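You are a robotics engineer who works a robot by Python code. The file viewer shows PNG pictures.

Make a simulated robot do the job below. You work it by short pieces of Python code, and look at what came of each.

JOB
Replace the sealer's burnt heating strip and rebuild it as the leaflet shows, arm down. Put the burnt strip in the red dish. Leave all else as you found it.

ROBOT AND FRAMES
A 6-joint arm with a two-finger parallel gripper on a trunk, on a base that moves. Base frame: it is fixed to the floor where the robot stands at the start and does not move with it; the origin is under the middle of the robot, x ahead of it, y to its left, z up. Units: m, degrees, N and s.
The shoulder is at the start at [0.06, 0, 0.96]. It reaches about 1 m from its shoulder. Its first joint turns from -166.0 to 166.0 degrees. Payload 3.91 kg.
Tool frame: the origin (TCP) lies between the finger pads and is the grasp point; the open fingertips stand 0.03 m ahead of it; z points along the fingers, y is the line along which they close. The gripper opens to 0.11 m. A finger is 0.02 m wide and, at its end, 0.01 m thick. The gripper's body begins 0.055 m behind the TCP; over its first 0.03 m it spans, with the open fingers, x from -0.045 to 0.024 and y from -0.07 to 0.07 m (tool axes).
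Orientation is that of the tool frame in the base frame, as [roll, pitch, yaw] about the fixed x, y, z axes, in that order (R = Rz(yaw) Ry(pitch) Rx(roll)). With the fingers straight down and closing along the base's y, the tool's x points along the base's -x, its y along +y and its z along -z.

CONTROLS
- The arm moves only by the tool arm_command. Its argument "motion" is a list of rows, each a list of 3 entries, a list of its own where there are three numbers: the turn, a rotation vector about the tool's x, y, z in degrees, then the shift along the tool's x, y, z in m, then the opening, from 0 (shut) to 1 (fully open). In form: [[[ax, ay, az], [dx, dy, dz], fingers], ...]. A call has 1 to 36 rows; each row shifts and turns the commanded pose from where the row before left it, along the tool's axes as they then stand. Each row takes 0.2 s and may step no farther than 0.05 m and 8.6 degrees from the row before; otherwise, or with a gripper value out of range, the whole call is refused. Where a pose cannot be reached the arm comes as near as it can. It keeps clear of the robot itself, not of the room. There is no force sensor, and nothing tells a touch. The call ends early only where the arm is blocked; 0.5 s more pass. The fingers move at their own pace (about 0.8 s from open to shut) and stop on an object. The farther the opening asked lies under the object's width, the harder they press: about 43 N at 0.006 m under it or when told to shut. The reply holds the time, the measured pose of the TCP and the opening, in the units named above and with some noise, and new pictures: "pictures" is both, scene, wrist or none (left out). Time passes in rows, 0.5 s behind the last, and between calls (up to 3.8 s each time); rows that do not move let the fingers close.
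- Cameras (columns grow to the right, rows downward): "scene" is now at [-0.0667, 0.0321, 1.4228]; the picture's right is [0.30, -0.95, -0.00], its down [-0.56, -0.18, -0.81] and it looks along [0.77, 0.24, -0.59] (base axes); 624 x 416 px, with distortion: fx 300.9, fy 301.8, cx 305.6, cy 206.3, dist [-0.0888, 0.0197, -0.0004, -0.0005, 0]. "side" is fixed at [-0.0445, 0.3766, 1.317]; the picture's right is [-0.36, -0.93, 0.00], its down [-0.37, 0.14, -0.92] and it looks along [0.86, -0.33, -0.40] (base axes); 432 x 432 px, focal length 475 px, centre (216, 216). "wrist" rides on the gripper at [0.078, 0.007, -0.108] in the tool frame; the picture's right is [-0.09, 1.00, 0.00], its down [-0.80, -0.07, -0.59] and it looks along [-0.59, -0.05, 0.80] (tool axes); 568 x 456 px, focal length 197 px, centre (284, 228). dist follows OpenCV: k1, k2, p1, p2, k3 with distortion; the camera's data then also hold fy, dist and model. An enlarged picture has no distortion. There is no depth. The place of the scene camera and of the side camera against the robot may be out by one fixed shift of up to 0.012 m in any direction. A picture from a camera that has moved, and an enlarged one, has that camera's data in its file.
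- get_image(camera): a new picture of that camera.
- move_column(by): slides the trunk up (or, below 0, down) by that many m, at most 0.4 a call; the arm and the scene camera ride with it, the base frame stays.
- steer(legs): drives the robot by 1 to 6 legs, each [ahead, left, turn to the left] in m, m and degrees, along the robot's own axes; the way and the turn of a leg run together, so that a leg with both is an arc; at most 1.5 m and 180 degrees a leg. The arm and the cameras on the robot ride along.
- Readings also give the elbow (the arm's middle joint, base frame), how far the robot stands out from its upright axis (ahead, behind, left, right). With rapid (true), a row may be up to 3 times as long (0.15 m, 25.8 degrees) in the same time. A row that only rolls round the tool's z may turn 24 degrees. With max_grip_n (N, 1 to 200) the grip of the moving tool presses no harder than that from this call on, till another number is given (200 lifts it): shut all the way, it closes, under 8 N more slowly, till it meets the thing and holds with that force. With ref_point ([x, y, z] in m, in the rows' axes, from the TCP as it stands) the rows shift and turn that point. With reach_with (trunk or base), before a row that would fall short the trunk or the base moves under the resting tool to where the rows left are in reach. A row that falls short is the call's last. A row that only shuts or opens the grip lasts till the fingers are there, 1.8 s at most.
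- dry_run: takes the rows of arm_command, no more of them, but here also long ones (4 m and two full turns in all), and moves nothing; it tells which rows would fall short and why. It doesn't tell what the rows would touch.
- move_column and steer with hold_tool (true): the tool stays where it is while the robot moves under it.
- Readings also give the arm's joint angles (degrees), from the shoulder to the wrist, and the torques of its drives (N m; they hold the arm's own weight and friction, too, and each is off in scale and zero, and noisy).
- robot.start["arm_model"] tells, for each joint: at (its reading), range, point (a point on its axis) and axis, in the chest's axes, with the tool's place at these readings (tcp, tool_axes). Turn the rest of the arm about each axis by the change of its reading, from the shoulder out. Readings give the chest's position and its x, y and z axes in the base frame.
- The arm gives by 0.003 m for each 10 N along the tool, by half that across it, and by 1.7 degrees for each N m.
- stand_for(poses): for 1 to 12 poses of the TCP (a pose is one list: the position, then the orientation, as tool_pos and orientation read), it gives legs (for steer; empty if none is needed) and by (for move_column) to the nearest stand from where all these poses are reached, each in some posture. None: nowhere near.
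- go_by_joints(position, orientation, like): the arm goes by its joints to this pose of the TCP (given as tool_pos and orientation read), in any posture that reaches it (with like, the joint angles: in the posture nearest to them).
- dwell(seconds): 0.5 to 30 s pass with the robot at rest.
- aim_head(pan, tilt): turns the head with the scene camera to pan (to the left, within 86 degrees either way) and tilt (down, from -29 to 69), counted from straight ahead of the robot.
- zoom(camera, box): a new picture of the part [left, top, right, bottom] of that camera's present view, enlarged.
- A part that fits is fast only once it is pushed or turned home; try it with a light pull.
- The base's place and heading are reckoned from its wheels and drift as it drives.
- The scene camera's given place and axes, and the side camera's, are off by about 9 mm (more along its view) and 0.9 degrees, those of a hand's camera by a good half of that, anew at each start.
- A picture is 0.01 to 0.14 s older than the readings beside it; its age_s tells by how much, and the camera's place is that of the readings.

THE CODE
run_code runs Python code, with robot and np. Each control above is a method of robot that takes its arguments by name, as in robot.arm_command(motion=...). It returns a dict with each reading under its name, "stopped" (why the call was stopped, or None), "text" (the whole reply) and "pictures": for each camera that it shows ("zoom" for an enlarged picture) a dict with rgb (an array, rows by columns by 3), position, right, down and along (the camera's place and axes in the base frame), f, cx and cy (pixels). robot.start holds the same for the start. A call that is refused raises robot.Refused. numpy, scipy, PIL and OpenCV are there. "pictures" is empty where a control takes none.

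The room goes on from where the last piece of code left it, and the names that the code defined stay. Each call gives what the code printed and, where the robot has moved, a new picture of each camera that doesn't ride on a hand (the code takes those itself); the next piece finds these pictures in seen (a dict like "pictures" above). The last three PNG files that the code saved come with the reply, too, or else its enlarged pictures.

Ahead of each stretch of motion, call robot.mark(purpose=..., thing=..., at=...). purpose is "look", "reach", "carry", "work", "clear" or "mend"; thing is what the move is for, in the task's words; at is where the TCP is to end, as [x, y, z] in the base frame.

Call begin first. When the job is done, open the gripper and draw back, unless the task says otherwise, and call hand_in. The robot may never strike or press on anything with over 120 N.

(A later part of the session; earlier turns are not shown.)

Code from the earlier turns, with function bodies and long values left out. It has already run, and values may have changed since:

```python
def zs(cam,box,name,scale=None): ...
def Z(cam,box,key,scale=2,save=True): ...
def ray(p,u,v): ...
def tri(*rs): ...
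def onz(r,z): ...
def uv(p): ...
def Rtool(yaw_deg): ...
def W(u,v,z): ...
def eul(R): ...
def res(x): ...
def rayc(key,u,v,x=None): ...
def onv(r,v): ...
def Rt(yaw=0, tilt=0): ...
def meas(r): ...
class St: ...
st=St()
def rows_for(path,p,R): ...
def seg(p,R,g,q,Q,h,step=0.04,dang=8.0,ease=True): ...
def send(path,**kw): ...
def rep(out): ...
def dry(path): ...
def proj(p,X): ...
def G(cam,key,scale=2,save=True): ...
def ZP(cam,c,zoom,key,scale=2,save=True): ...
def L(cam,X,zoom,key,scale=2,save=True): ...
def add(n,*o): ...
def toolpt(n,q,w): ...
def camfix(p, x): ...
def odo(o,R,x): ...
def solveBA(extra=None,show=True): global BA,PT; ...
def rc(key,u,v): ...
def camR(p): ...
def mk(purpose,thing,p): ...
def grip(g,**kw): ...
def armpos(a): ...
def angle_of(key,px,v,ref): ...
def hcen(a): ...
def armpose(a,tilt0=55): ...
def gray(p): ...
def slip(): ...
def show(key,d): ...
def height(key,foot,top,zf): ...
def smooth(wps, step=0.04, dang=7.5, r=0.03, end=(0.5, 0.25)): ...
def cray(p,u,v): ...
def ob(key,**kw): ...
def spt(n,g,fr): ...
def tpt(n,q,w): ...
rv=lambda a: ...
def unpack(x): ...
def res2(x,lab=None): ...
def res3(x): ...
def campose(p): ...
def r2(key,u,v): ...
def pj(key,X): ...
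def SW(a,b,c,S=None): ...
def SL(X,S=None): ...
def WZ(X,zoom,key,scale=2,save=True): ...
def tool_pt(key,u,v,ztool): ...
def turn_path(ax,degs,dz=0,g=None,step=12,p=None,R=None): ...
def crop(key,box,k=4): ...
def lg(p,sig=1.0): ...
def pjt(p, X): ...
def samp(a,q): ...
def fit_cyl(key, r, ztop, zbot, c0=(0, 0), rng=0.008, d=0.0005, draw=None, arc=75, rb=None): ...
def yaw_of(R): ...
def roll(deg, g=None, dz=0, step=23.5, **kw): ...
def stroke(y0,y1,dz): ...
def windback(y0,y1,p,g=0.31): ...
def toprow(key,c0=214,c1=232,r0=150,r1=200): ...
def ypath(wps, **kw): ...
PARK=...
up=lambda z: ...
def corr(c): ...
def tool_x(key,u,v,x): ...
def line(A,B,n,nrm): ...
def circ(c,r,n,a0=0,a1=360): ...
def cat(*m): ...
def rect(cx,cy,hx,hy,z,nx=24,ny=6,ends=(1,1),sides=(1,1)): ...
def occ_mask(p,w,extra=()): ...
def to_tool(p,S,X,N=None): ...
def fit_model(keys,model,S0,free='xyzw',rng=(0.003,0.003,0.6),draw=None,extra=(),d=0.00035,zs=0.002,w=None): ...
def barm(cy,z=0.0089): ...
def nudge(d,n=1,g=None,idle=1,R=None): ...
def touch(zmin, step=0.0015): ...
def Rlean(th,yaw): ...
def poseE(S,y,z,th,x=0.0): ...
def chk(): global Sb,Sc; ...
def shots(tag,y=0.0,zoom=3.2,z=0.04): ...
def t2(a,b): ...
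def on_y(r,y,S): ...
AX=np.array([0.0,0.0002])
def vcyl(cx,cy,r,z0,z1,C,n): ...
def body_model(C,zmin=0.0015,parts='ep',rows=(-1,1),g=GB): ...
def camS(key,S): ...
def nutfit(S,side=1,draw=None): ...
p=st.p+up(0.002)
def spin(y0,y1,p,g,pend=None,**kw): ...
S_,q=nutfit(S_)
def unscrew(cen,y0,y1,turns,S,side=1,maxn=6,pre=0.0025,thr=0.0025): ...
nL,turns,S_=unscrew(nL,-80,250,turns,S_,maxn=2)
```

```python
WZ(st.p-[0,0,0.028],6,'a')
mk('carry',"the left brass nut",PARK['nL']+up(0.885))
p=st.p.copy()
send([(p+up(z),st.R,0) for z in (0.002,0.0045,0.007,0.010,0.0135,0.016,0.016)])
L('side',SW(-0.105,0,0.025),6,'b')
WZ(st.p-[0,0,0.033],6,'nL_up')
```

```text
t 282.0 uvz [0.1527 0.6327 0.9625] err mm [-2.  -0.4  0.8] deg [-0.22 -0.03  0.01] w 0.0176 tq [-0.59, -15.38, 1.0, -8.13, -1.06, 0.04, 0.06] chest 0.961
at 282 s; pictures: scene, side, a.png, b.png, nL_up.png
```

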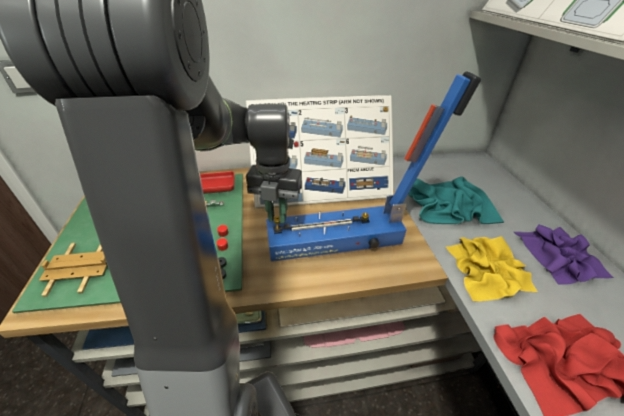

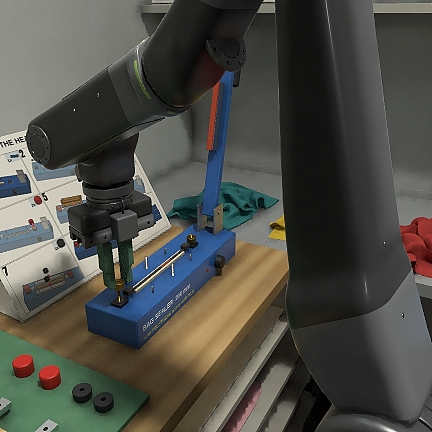

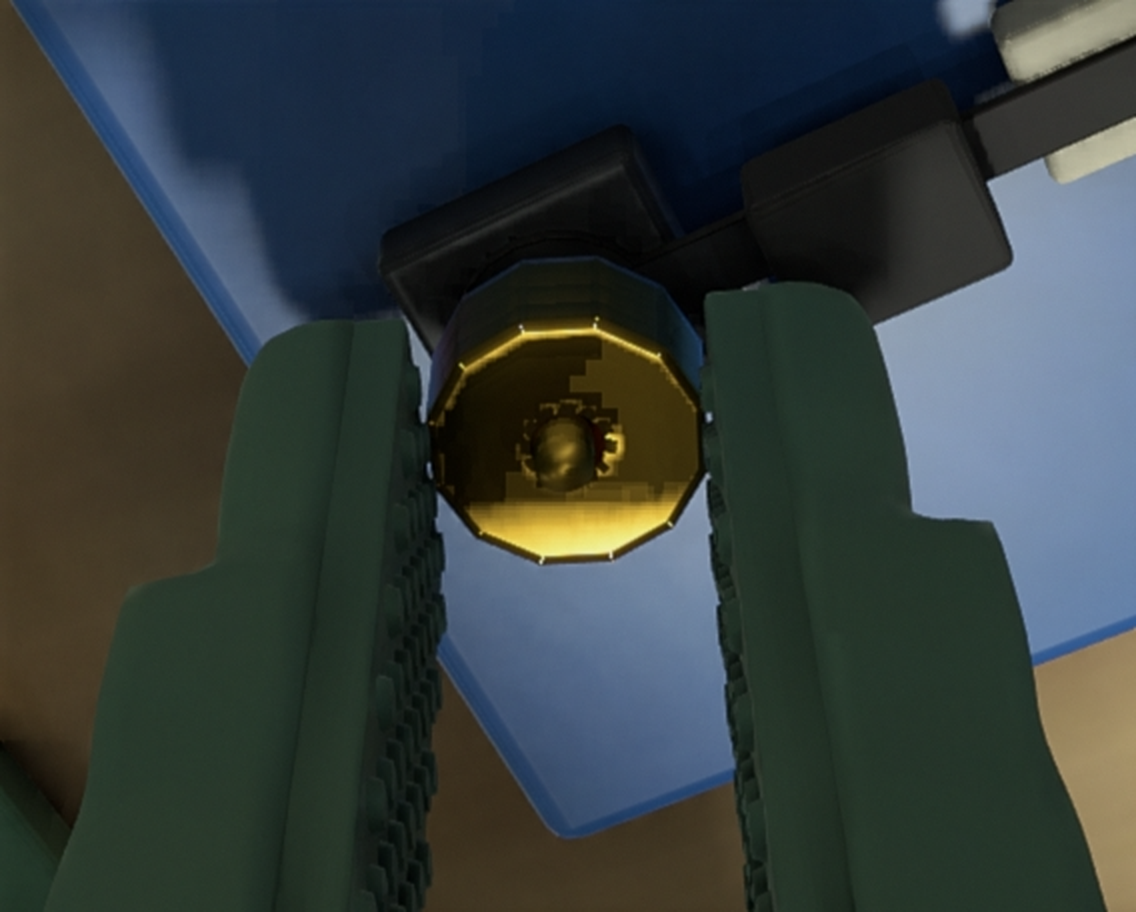

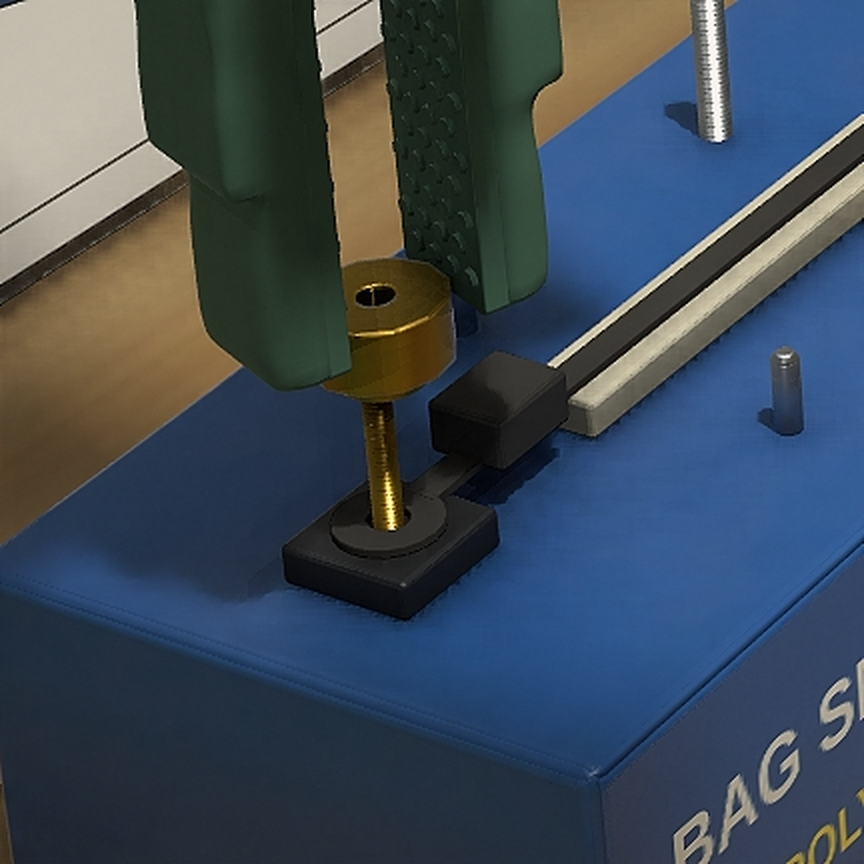

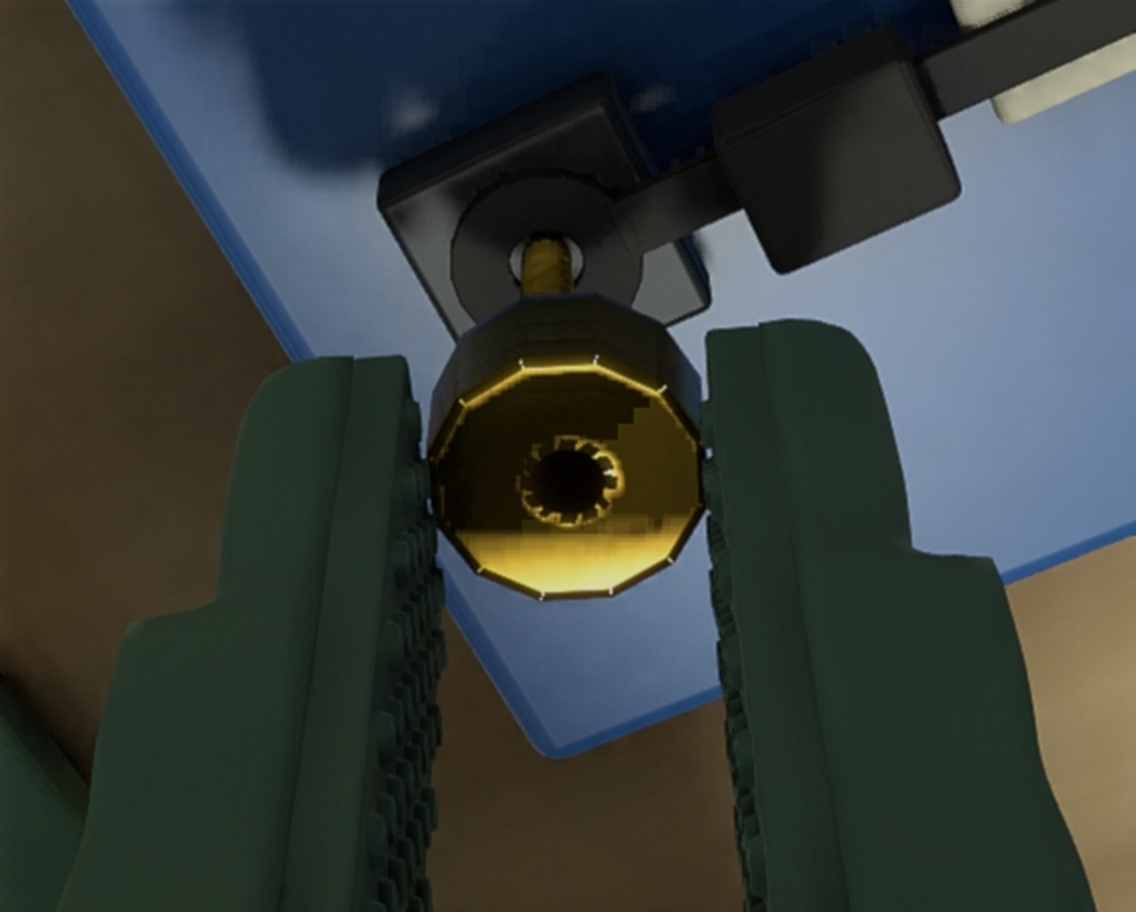

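```python
st.yaw=250
send(ypath([(st.p+up(0.022),246,0),(PARK['nL']+up(0.965),105,0),(PARK['nL']+up(0.896),90,0)],r=[0.015,0.04],dang=8.3)+[(PARK['nL']+up(z),Rt(90),0) for z in (0.891,0.888,0.886,0.886)])
print(touch(0.879),st.p[2])
WZ(st.p-[0,0,0.03],4,'a')
```

```text
t 287.5 uvz [-0.0323  0.7384  0.8877] err mm [-2.3  0.4  1.7] deg [ 0.1   0.1  -0.19] w 0.0176 tq [-0.92, -18.29, 1.0, -6.52, -0.79, -0.05, 0.06] chest 0.9605
t 287.8 uvz [-0.0325  0.7385  0.8876] err mm [-2.5  0.5  3.1] deg [ 0.1  -0.   -0.19] w 0.0177 tq [-0.6, -17.3, 1.0, -5.5, -0.65, -0.33, 0.08] chest 0.9605
True 0.8845000000000001
at 288 s; pictures: scene, side, a.png
```

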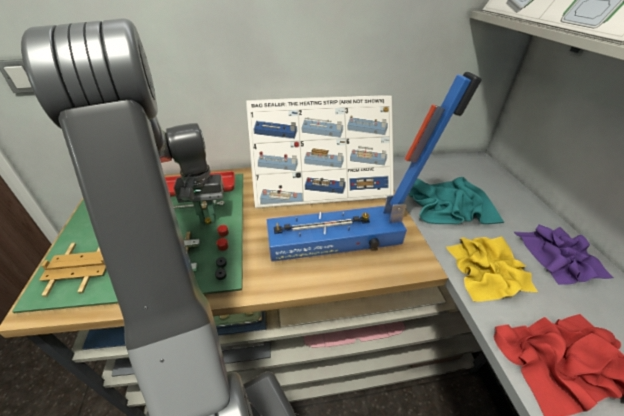

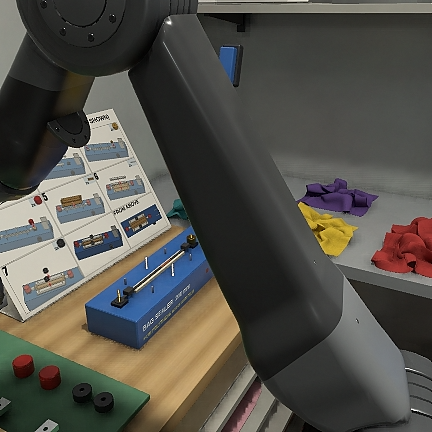

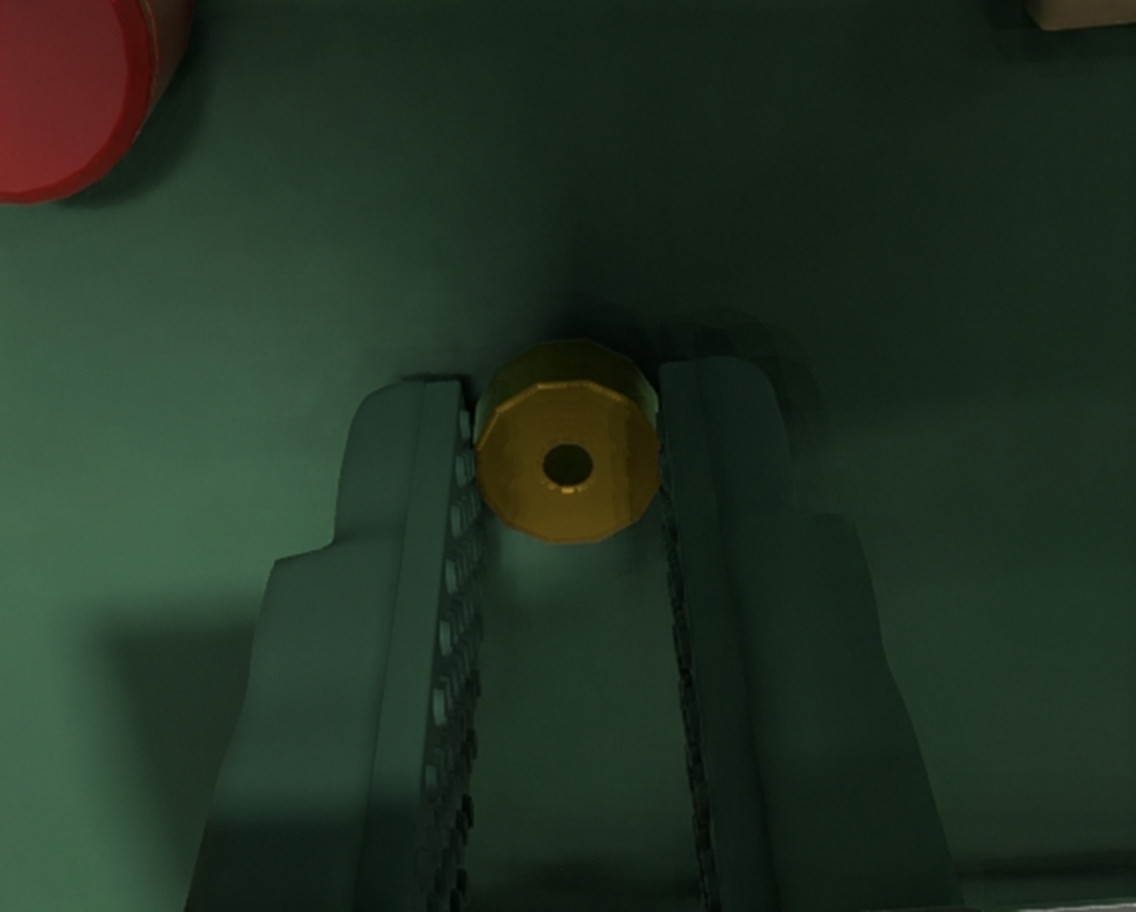

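```python
mk('clear',"the left brass nut",PARK['nL']+up(0.93))
send([(PARK['nL']+up(0.8865),st.R,0)]); grip(0.27)
WZ(st.p-[0,0,0.03],6,'pk_nL',save=False)
SR=np.array([0.2645,0.6355,0.895,1.2])
nR=SW(0.109,0,0.045,SR)
mk('reach',"the right brass nut",nR)
send(ypath([(PARK['nL']+up(0.975),72,0.27),(nR+W(-0.07,0,0.03),-85,0.27),(nR+up(0.026),-101,0.27),(nR+up(0.013),-104,0.27)],r=[0.04,0.03,0.008],dang=8.3)+[(nR+up(0.013),Rt(-104),0.27)])
print(st.last['joint angles'])
S_,q=nutfit(SR,-1,draw='a.png')
WZ(st.p-[0,0,0.04],6,'n1')
L('scene',SW(0.13,0,0.1),2.6,'b')
```

```text
t 288.2 uvz [-0.0325  0.7385  0.8876] err mm [-2.5  0.5  1.1] deg [ 0.    0.   -0.19] w 0.0176 tq [-0.6, -20.61, 0.97, -7.32, -0.71, -0.01, 0.02] chest 0.9603
t 289.0 uvz [-0.0321  0.7394  0.8868] err mm [-2.1  1.4  0.3] deg [ 0.    0.   -0.19] w 0.0297 tq [-0.2, -21.51, 1.05, -7.15, -0.9, -0.04, -0.01] chest 0.9603
t 294.8 uvz [0.3718 0.6355 0.9541] err mm [-1.7 -2.3  1.1] deg [-0.34 -0.12 -0.19] w 0.0297 tq [0.02, -21.47, 1.06, -8.32, -1.17, -0.1, 0.06] chest 0.9604
[54.0, 37.0, 0.0, 73.7, -0.4, 69.4, 162.1]
fit [0.2631 0.6376 0.8942 1.0984] 0.395 tool [ 0.1104 -0.002   0.0588]
at 295 s; pictures: scene, side, a.png, n1.png, b.png
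```

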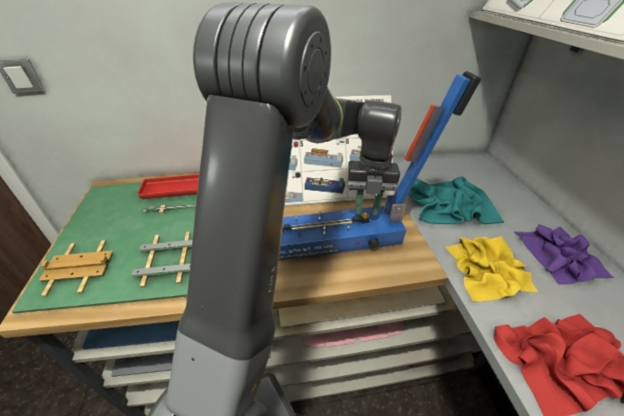

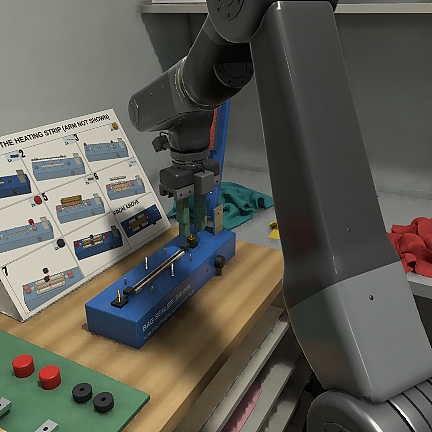

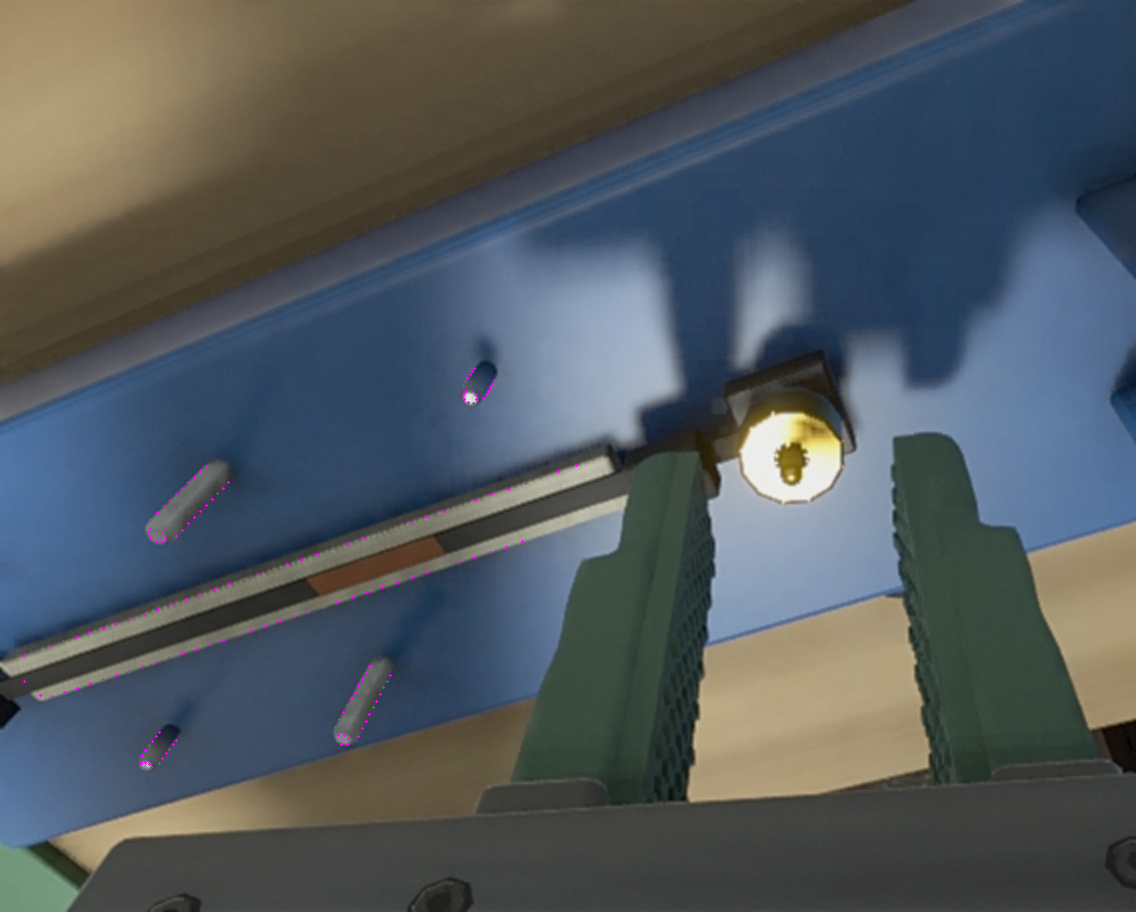

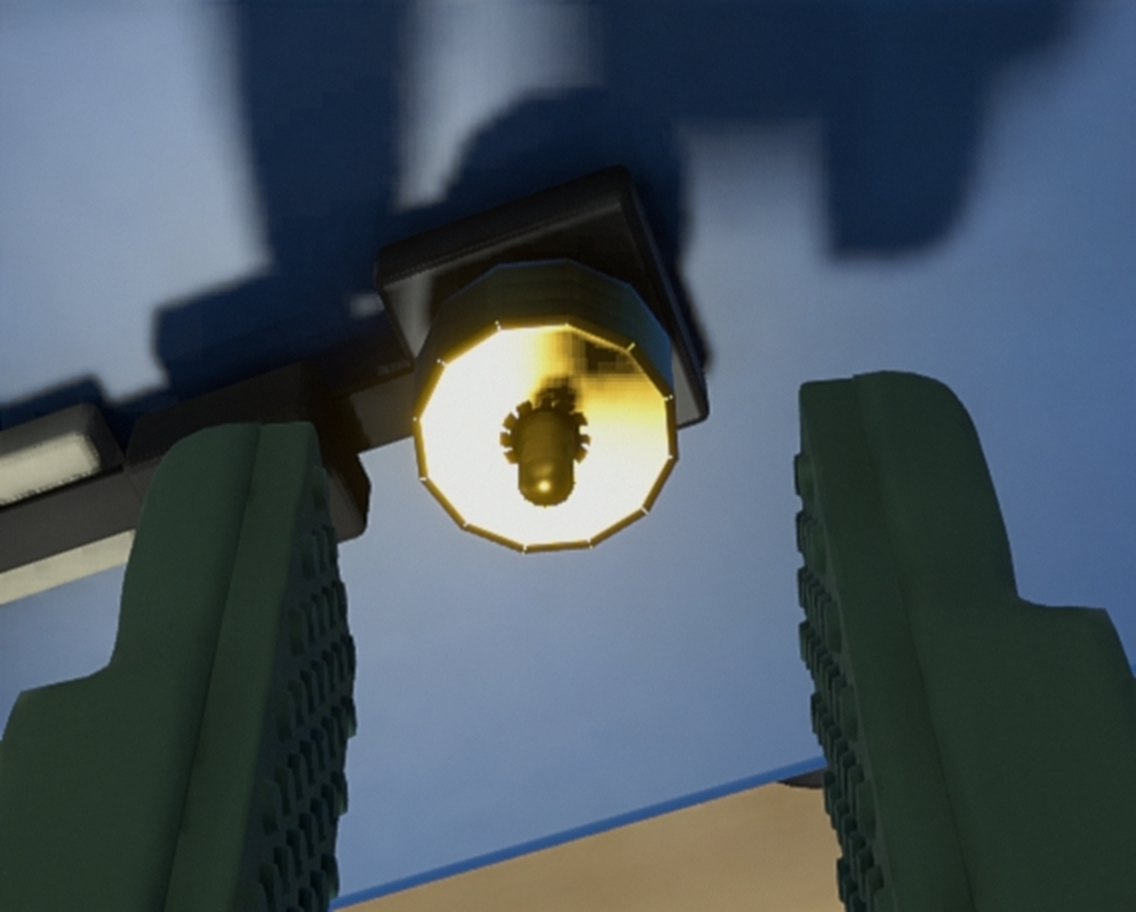

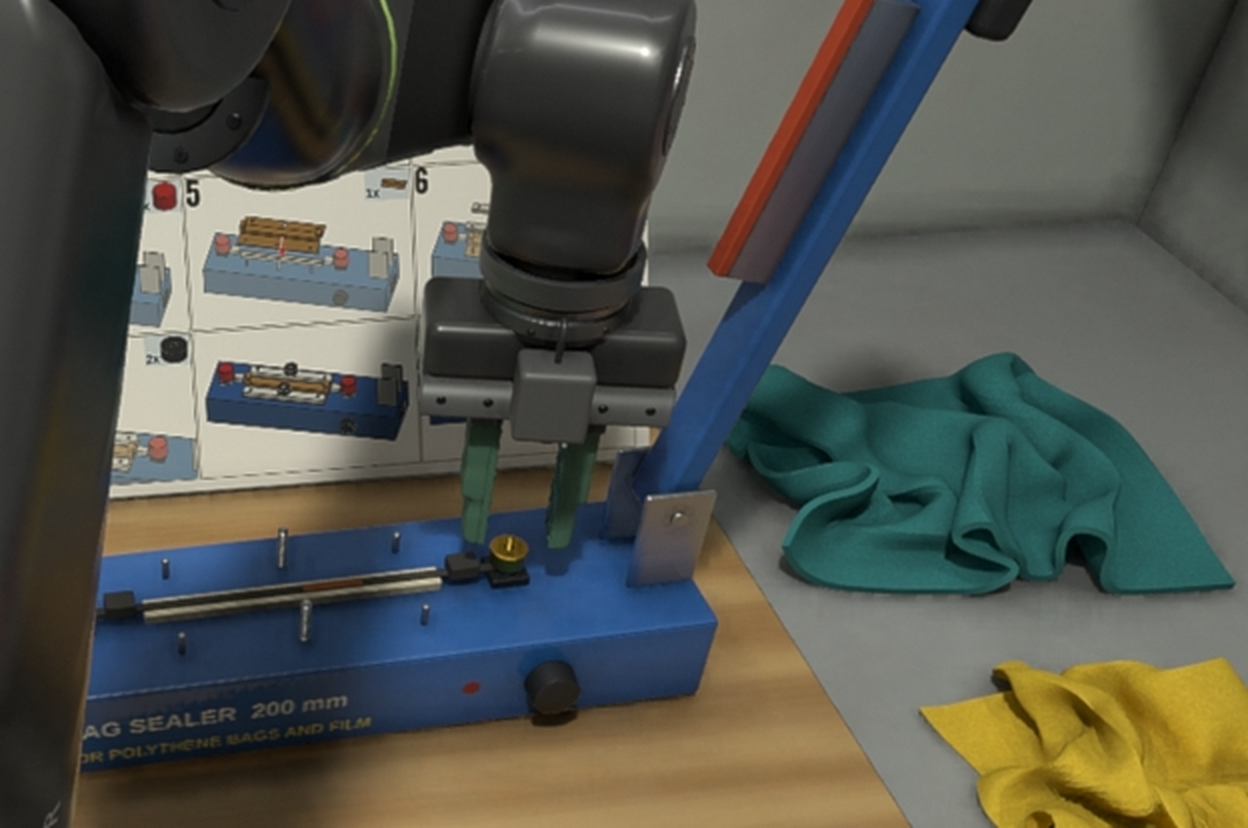

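```python
import inspect
print(st.p, st.g, st.yaw, uv(st.p))
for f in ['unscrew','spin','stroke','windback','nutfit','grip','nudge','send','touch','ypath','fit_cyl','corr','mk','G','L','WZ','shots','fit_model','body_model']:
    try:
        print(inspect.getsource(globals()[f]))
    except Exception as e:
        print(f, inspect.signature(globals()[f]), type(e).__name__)
print(S_, nR, uv(nR))
```

```text
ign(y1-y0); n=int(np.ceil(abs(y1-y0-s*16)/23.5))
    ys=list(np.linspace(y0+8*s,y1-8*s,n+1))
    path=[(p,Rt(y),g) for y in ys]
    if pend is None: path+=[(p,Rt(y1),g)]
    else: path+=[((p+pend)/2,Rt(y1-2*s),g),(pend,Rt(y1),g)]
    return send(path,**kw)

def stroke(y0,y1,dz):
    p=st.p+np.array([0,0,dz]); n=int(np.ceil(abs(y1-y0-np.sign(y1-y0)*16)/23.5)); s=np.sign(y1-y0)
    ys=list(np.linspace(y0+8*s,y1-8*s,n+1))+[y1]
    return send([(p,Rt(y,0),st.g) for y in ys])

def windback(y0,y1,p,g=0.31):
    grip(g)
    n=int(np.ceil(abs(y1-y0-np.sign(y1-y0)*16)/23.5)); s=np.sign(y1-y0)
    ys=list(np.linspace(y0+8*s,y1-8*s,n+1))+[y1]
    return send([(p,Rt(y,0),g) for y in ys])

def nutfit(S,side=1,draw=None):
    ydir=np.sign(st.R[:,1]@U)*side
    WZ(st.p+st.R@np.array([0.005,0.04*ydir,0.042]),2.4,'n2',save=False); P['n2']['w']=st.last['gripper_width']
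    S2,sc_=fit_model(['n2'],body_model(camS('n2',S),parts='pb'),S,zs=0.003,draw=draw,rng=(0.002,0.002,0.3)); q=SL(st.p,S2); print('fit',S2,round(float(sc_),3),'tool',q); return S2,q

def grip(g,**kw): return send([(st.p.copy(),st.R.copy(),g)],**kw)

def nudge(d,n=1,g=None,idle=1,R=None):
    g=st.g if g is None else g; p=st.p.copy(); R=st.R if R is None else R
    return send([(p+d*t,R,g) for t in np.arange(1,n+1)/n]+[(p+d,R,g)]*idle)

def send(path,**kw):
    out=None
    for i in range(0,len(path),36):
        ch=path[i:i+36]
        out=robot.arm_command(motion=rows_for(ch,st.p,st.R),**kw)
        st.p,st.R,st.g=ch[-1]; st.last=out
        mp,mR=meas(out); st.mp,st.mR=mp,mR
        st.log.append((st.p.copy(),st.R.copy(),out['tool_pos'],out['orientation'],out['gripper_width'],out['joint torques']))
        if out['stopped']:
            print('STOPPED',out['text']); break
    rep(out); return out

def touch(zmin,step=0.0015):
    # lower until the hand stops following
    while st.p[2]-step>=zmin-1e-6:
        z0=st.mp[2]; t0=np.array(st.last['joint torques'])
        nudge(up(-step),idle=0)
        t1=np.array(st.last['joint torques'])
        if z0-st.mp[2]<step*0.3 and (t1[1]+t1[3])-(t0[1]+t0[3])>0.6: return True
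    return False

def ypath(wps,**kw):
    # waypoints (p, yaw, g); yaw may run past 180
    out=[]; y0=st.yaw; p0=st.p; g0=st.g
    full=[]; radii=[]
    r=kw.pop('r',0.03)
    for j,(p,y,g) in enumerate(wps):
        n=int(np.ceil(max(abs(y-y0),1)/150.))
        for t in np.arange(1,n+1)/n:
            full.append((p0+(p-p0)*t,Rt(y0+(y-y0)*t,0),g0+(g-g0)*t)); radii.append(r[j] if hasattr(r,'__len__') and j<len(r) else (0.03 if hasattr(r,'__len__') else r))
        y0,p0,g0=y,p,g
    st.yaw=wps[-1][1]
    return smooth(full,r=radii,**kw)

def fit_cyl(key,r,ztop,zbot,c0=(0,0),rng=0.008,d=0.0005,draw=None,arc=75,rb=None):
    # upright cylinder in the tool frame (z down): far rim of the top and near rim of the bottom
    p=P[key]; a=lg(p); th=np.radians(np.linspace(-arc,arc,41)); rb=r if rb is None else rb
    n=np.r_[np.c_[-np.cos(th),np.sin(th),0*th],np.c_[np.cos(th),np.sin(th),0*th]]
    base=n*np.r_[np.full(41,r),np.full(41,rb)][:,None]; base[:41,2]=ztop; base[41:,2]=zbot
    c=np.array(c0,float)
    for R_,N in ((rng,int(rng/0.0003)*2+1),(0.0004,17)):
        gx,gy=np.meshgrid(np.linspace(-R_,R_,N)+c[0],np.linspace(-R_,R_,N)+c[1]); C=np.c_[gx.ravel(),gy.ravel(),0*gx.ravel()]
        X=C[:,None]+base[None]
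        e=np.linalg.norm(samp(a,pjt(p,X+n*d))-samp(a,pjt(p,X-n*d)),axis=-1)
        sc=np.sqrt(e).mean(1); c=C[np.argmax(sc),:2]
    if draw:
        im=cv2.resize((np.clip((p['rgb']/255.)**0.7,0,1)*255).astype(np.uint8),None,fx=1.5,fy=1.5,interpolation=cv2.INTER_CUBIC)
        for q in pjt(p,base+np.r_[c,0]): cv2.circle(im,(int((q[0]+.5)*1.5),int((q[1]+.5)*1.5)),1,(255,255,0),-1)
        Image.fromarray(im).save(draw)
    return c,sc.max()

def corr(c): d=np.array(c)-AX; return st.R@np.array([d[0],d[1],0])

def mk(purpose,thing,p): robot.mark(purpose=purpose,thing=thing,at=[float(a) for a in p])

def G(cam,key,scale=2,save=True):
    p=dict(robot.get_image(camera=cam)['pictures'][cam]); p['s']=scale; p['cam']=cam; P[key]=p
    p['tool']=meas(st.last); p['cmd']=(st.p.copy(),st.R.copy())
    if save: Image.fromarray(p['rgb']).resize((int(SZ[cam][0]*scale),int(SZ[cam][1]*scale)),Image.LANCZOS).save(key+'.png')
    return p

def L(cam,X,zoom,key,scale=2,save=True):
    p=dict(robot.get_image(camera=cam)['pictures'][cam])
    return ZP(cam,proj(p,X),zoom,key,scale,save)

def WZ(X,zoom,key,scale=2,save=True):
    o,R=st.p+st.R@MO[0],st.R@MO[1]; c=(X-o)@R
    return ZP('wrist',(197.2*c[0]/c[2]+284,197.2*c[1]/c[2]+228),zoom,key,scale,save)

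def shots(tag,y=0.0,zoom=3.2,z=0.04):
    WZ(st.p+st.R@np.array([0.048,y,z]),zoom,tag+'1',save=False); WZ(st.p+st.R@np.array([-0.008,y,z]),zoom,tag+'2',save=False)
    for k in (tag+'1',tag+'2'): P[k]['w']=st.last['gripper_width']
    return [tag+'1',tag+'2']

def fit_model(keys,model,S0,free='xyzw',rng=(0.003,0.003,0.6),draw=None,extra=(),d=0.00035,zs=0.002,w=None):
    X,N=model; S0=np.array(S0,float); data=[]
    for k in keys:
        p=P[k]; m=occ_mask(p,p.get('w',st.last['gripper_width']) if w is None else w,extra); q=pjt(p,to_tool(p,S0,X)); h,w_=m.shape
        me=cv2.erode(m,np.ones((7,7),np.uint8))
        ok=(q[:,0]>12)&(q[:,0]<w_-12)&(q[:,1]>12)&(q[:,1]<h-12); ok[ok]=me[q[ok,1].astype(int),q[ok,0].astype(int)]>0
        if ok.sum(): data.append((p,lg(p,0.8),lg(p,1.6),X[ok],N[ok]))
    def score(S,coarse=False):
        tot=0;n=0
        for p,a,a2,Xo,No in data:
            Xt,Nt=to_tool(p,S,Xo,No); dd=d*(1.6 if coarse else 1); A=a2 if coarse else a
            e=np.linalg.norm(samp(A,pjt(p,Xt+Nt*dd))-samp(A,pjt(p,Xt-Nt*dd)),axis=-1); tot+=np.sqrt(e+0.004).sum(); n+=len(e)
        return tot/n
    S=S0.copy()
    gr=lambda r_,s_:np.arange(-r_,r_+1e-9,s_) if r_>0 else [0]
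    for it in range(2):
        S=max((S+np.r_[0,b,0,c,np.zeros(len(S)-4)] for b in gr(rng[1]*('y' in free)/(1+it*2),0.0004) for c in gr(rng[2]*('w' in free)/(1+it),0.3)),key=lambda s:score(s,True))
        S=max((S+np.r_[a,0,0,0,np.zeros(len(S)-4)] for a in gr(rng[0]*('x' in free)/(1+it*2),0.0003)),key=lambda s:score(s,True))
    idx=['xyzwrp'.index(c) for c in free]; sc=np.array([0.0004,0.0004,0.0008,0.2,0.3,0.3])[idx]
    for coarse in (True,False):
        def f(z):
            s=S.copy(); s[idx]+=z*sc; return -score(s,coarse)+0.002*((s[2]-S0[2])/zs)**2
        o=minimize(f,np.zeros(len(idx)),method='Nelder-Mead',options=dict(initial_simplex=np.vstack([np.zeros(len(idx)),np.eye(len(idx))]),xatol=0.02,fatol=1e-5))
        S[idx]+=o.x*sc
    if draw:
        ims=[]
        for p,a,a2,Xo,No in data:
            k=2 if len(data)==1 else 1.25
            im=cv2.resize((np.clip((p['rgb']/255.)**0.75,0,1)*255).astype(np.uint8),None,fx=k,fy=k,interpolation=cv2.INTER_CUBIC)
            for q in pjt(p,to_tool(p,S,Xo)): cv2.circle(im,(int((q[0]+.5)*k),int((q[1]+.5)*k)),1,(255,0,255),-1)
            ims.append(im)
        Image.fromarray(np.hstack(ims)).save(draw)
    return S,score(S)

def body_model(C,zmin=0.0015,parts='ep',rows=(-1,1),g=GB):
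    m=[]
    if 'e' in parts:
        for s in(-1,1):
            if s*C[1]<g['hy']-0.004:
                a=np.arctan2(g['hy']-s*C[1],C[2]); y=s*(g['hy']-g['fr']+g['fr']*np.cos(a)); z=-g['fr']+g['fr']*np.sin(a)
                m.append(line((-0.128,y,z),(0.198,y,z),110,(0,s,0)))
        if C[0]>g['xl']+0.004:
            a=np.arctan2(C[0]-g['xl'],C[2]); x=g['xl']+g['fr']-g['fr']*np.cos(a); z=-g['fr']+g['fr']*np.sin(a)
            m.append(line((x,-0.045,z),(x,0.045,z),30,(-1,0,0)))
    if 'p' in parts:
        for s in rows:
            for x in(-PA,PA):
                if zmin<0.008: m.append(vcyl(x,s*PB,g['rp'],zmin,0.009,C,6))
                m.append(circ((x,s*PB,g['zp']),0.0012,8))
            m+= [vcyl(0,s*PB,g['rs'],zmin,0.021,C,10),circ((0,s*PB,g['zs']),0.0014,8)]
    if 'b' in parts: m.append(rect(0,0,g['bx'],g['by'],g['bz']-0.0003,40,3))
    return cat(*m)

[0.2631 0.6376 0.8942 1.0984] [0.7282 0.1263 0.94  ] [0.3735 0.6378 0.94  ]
at 295 s; pictures: none, as the robot has not moved
```

```python
print(st.p, st.g, st.yaw, uv(st.p))
print(AX)
```

```text
[0.7282 0.1263 0.953 ] 0.27 -104 [0.3735 0.6378 0.953 ]
[0.     0.0002]
at 295 s; pictures: none, as the robot has not moved
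```

```python
q=SL(st.p,S_); print(q)
pN=SW(0.109,0,0.0452,S_); print(uv(pN))
mk('reach','right brass nut',pN)
send([(pN+up(0.008),Rt(-104),0.27),(pN+up(0.003),Rt(-104),0.27),(pN,Rt(-104),0.27),(pN,Rt(-104),0.27)])
S_,q=nutfit(S_,-1,draw='f.png')
WZ(st.p+st.R@np.array([0,0,0.035]),4,'nRa');
```

```text
[ 0.1104 -0.002   0.0588]
[0.3721 0.6397 0.9394]
t 295.8 uvz [0.37   0.6386 0.9393] err mm [-2.1 -1.1 -0.1] deg [-0.27 -0.24  0.01] w 0.0297 tq [-0.12, -20.85, 1.1, -8.14, -1.04, -0.11, -0.01] chest 0.9604
fit [0.264  0.6371 0.8954 1.0982] 0.402 tool [0.1081 0.0006 0.044 ]
at 296 s; pictures: scene, side, f.png, nRa.png
```

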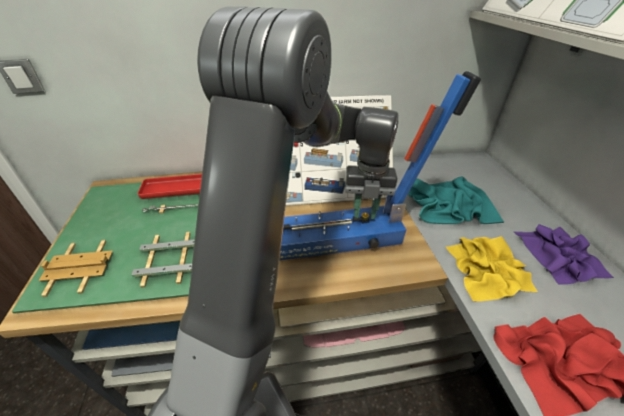

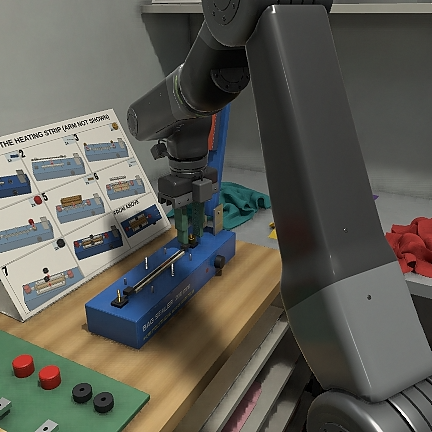

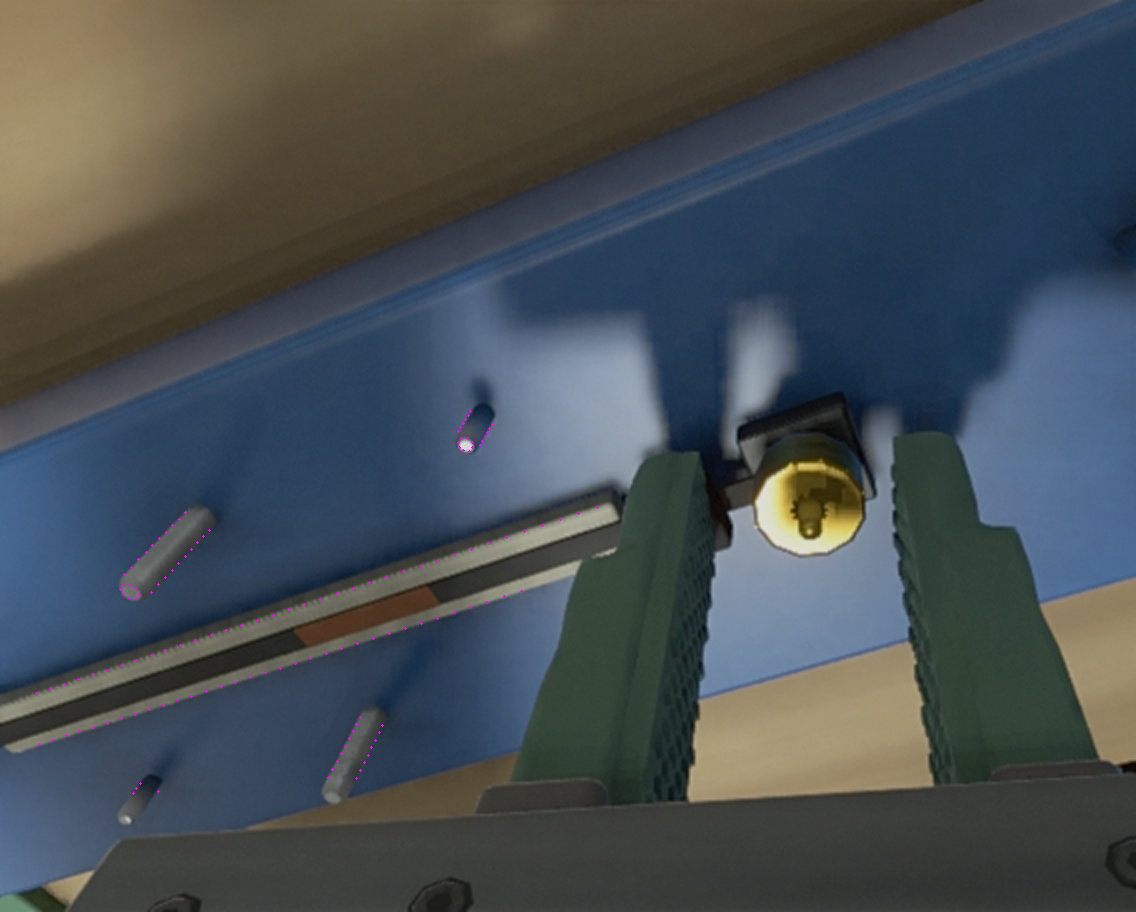

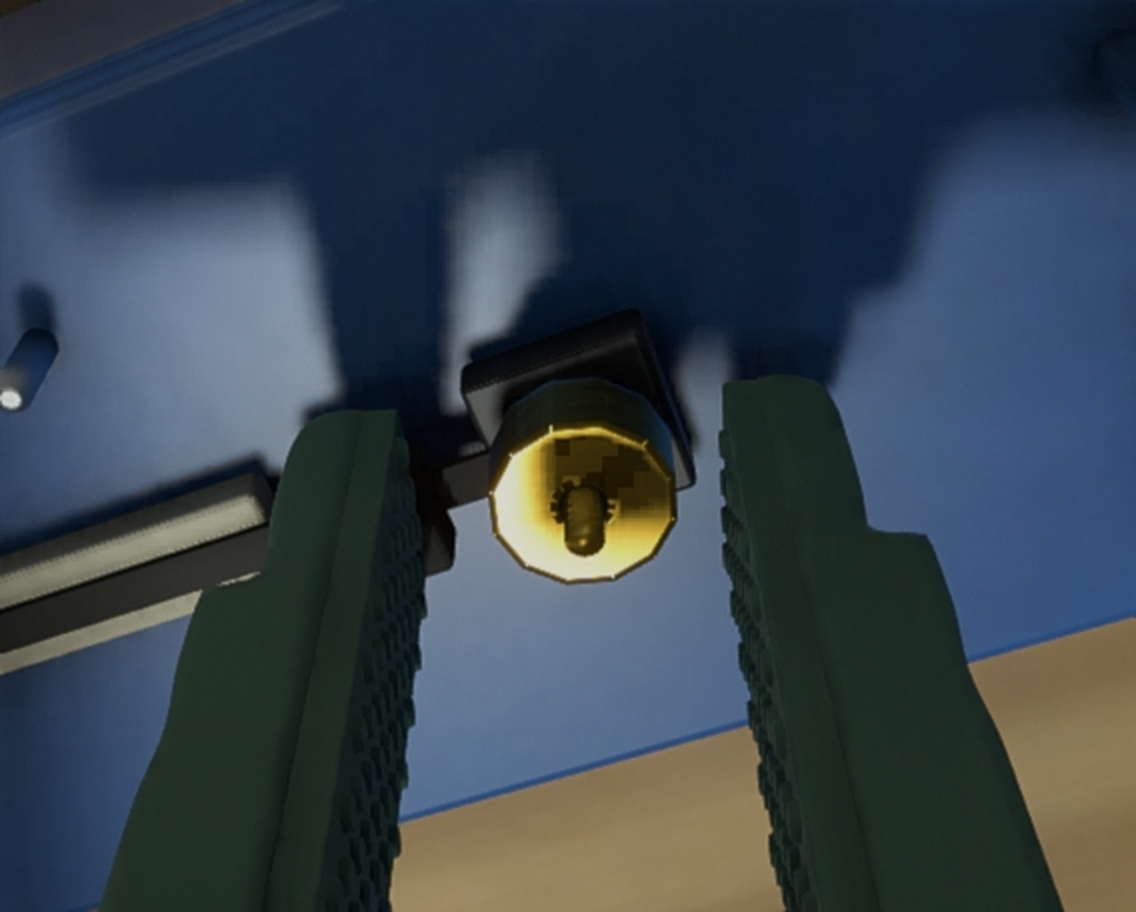

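```python
cen=SW(0.109,0.0002,0.045,S_); print(uv(cen))
mk('work','right brass nut',cen)
send([(cen,Rt(-104),0.27),(cen,Rt(-104),0)],max_grip_n=20)
grip(0)
S_,q=nutfit(S_,-1); z0=q[2]
print(st.last['gripper_width'])
```

```text
[0.373  0.6394 0.9404]
t 297.3 uvz [0.3716 0.6391 0.9397] err mm [-1.3 -0.3 -0.7] deg [-0.05 -0.19  0.11] w 0.0177 tq [-1.36, -21.99, 1.04, -7.79, -0.95, 0.19, 0.08] chest 0.9604
t 297.6 uvz [0.3716 0.6391 0.9397] err mm [-1.3 -0.3 -0.7] deg [-0.05 -0.19  0.11] w 0.0177 tq [-1.02, -21.55, 0.99, -8.07, -0.68, 0.37, 0.0] chest 0.9604
fit [0.2636 0.6367 0.8964 1.134 ] 0.394 tool [0.1094 0.0005 0.0441]
0.0177
at 298 s; pictures: scene, side, 515_zoom.png
```

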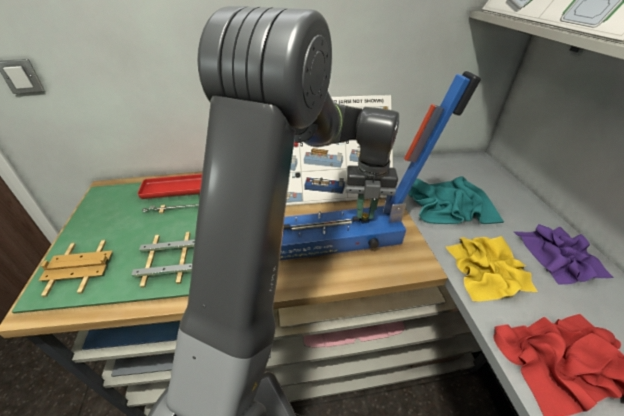

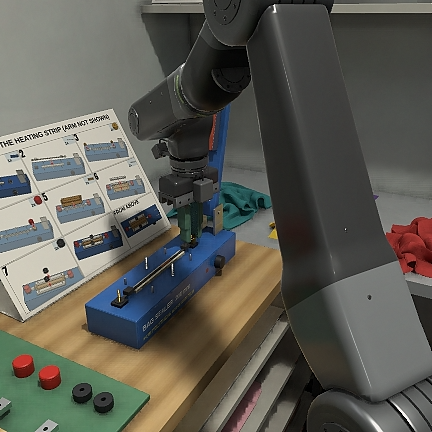

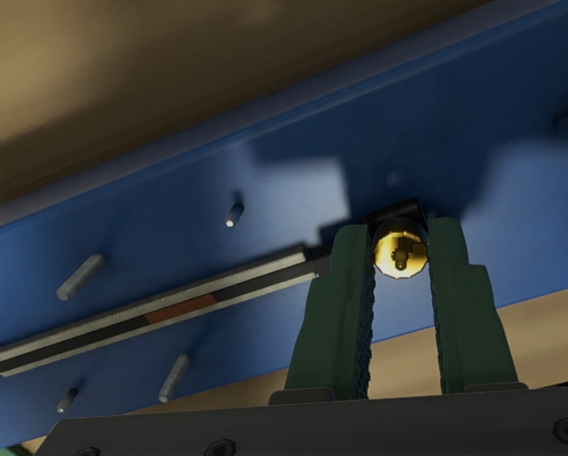

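```python
spin(-104,136,cen+up(0.002),0); st.yaw=136
S_,q=nutfit(S_,-1,draw='f.png'); print('rise',(q[2]-z0)*1000)
L('side',SW(0.109,0,0.03),5,'sR1');
```

```text
t 300.4 uvz [0.3711 0.6378 0.9406] err mm [-1.9 -1.6 -1.8] deg [-0.28 -0.    0.01] w 0.0176 tq [-1.94, -24.21, 1.04, -11.9, -0.86, -1.37, 0.04] chest 0.9604
fit [0.2638 0.6361 0.8968 1.7997] 0.411 tool [ 0.1092 -0.0001  0.0457]
rise 1.6018189667830127
at 300 s; pictures: scene, side, f.png, sR1.png
```

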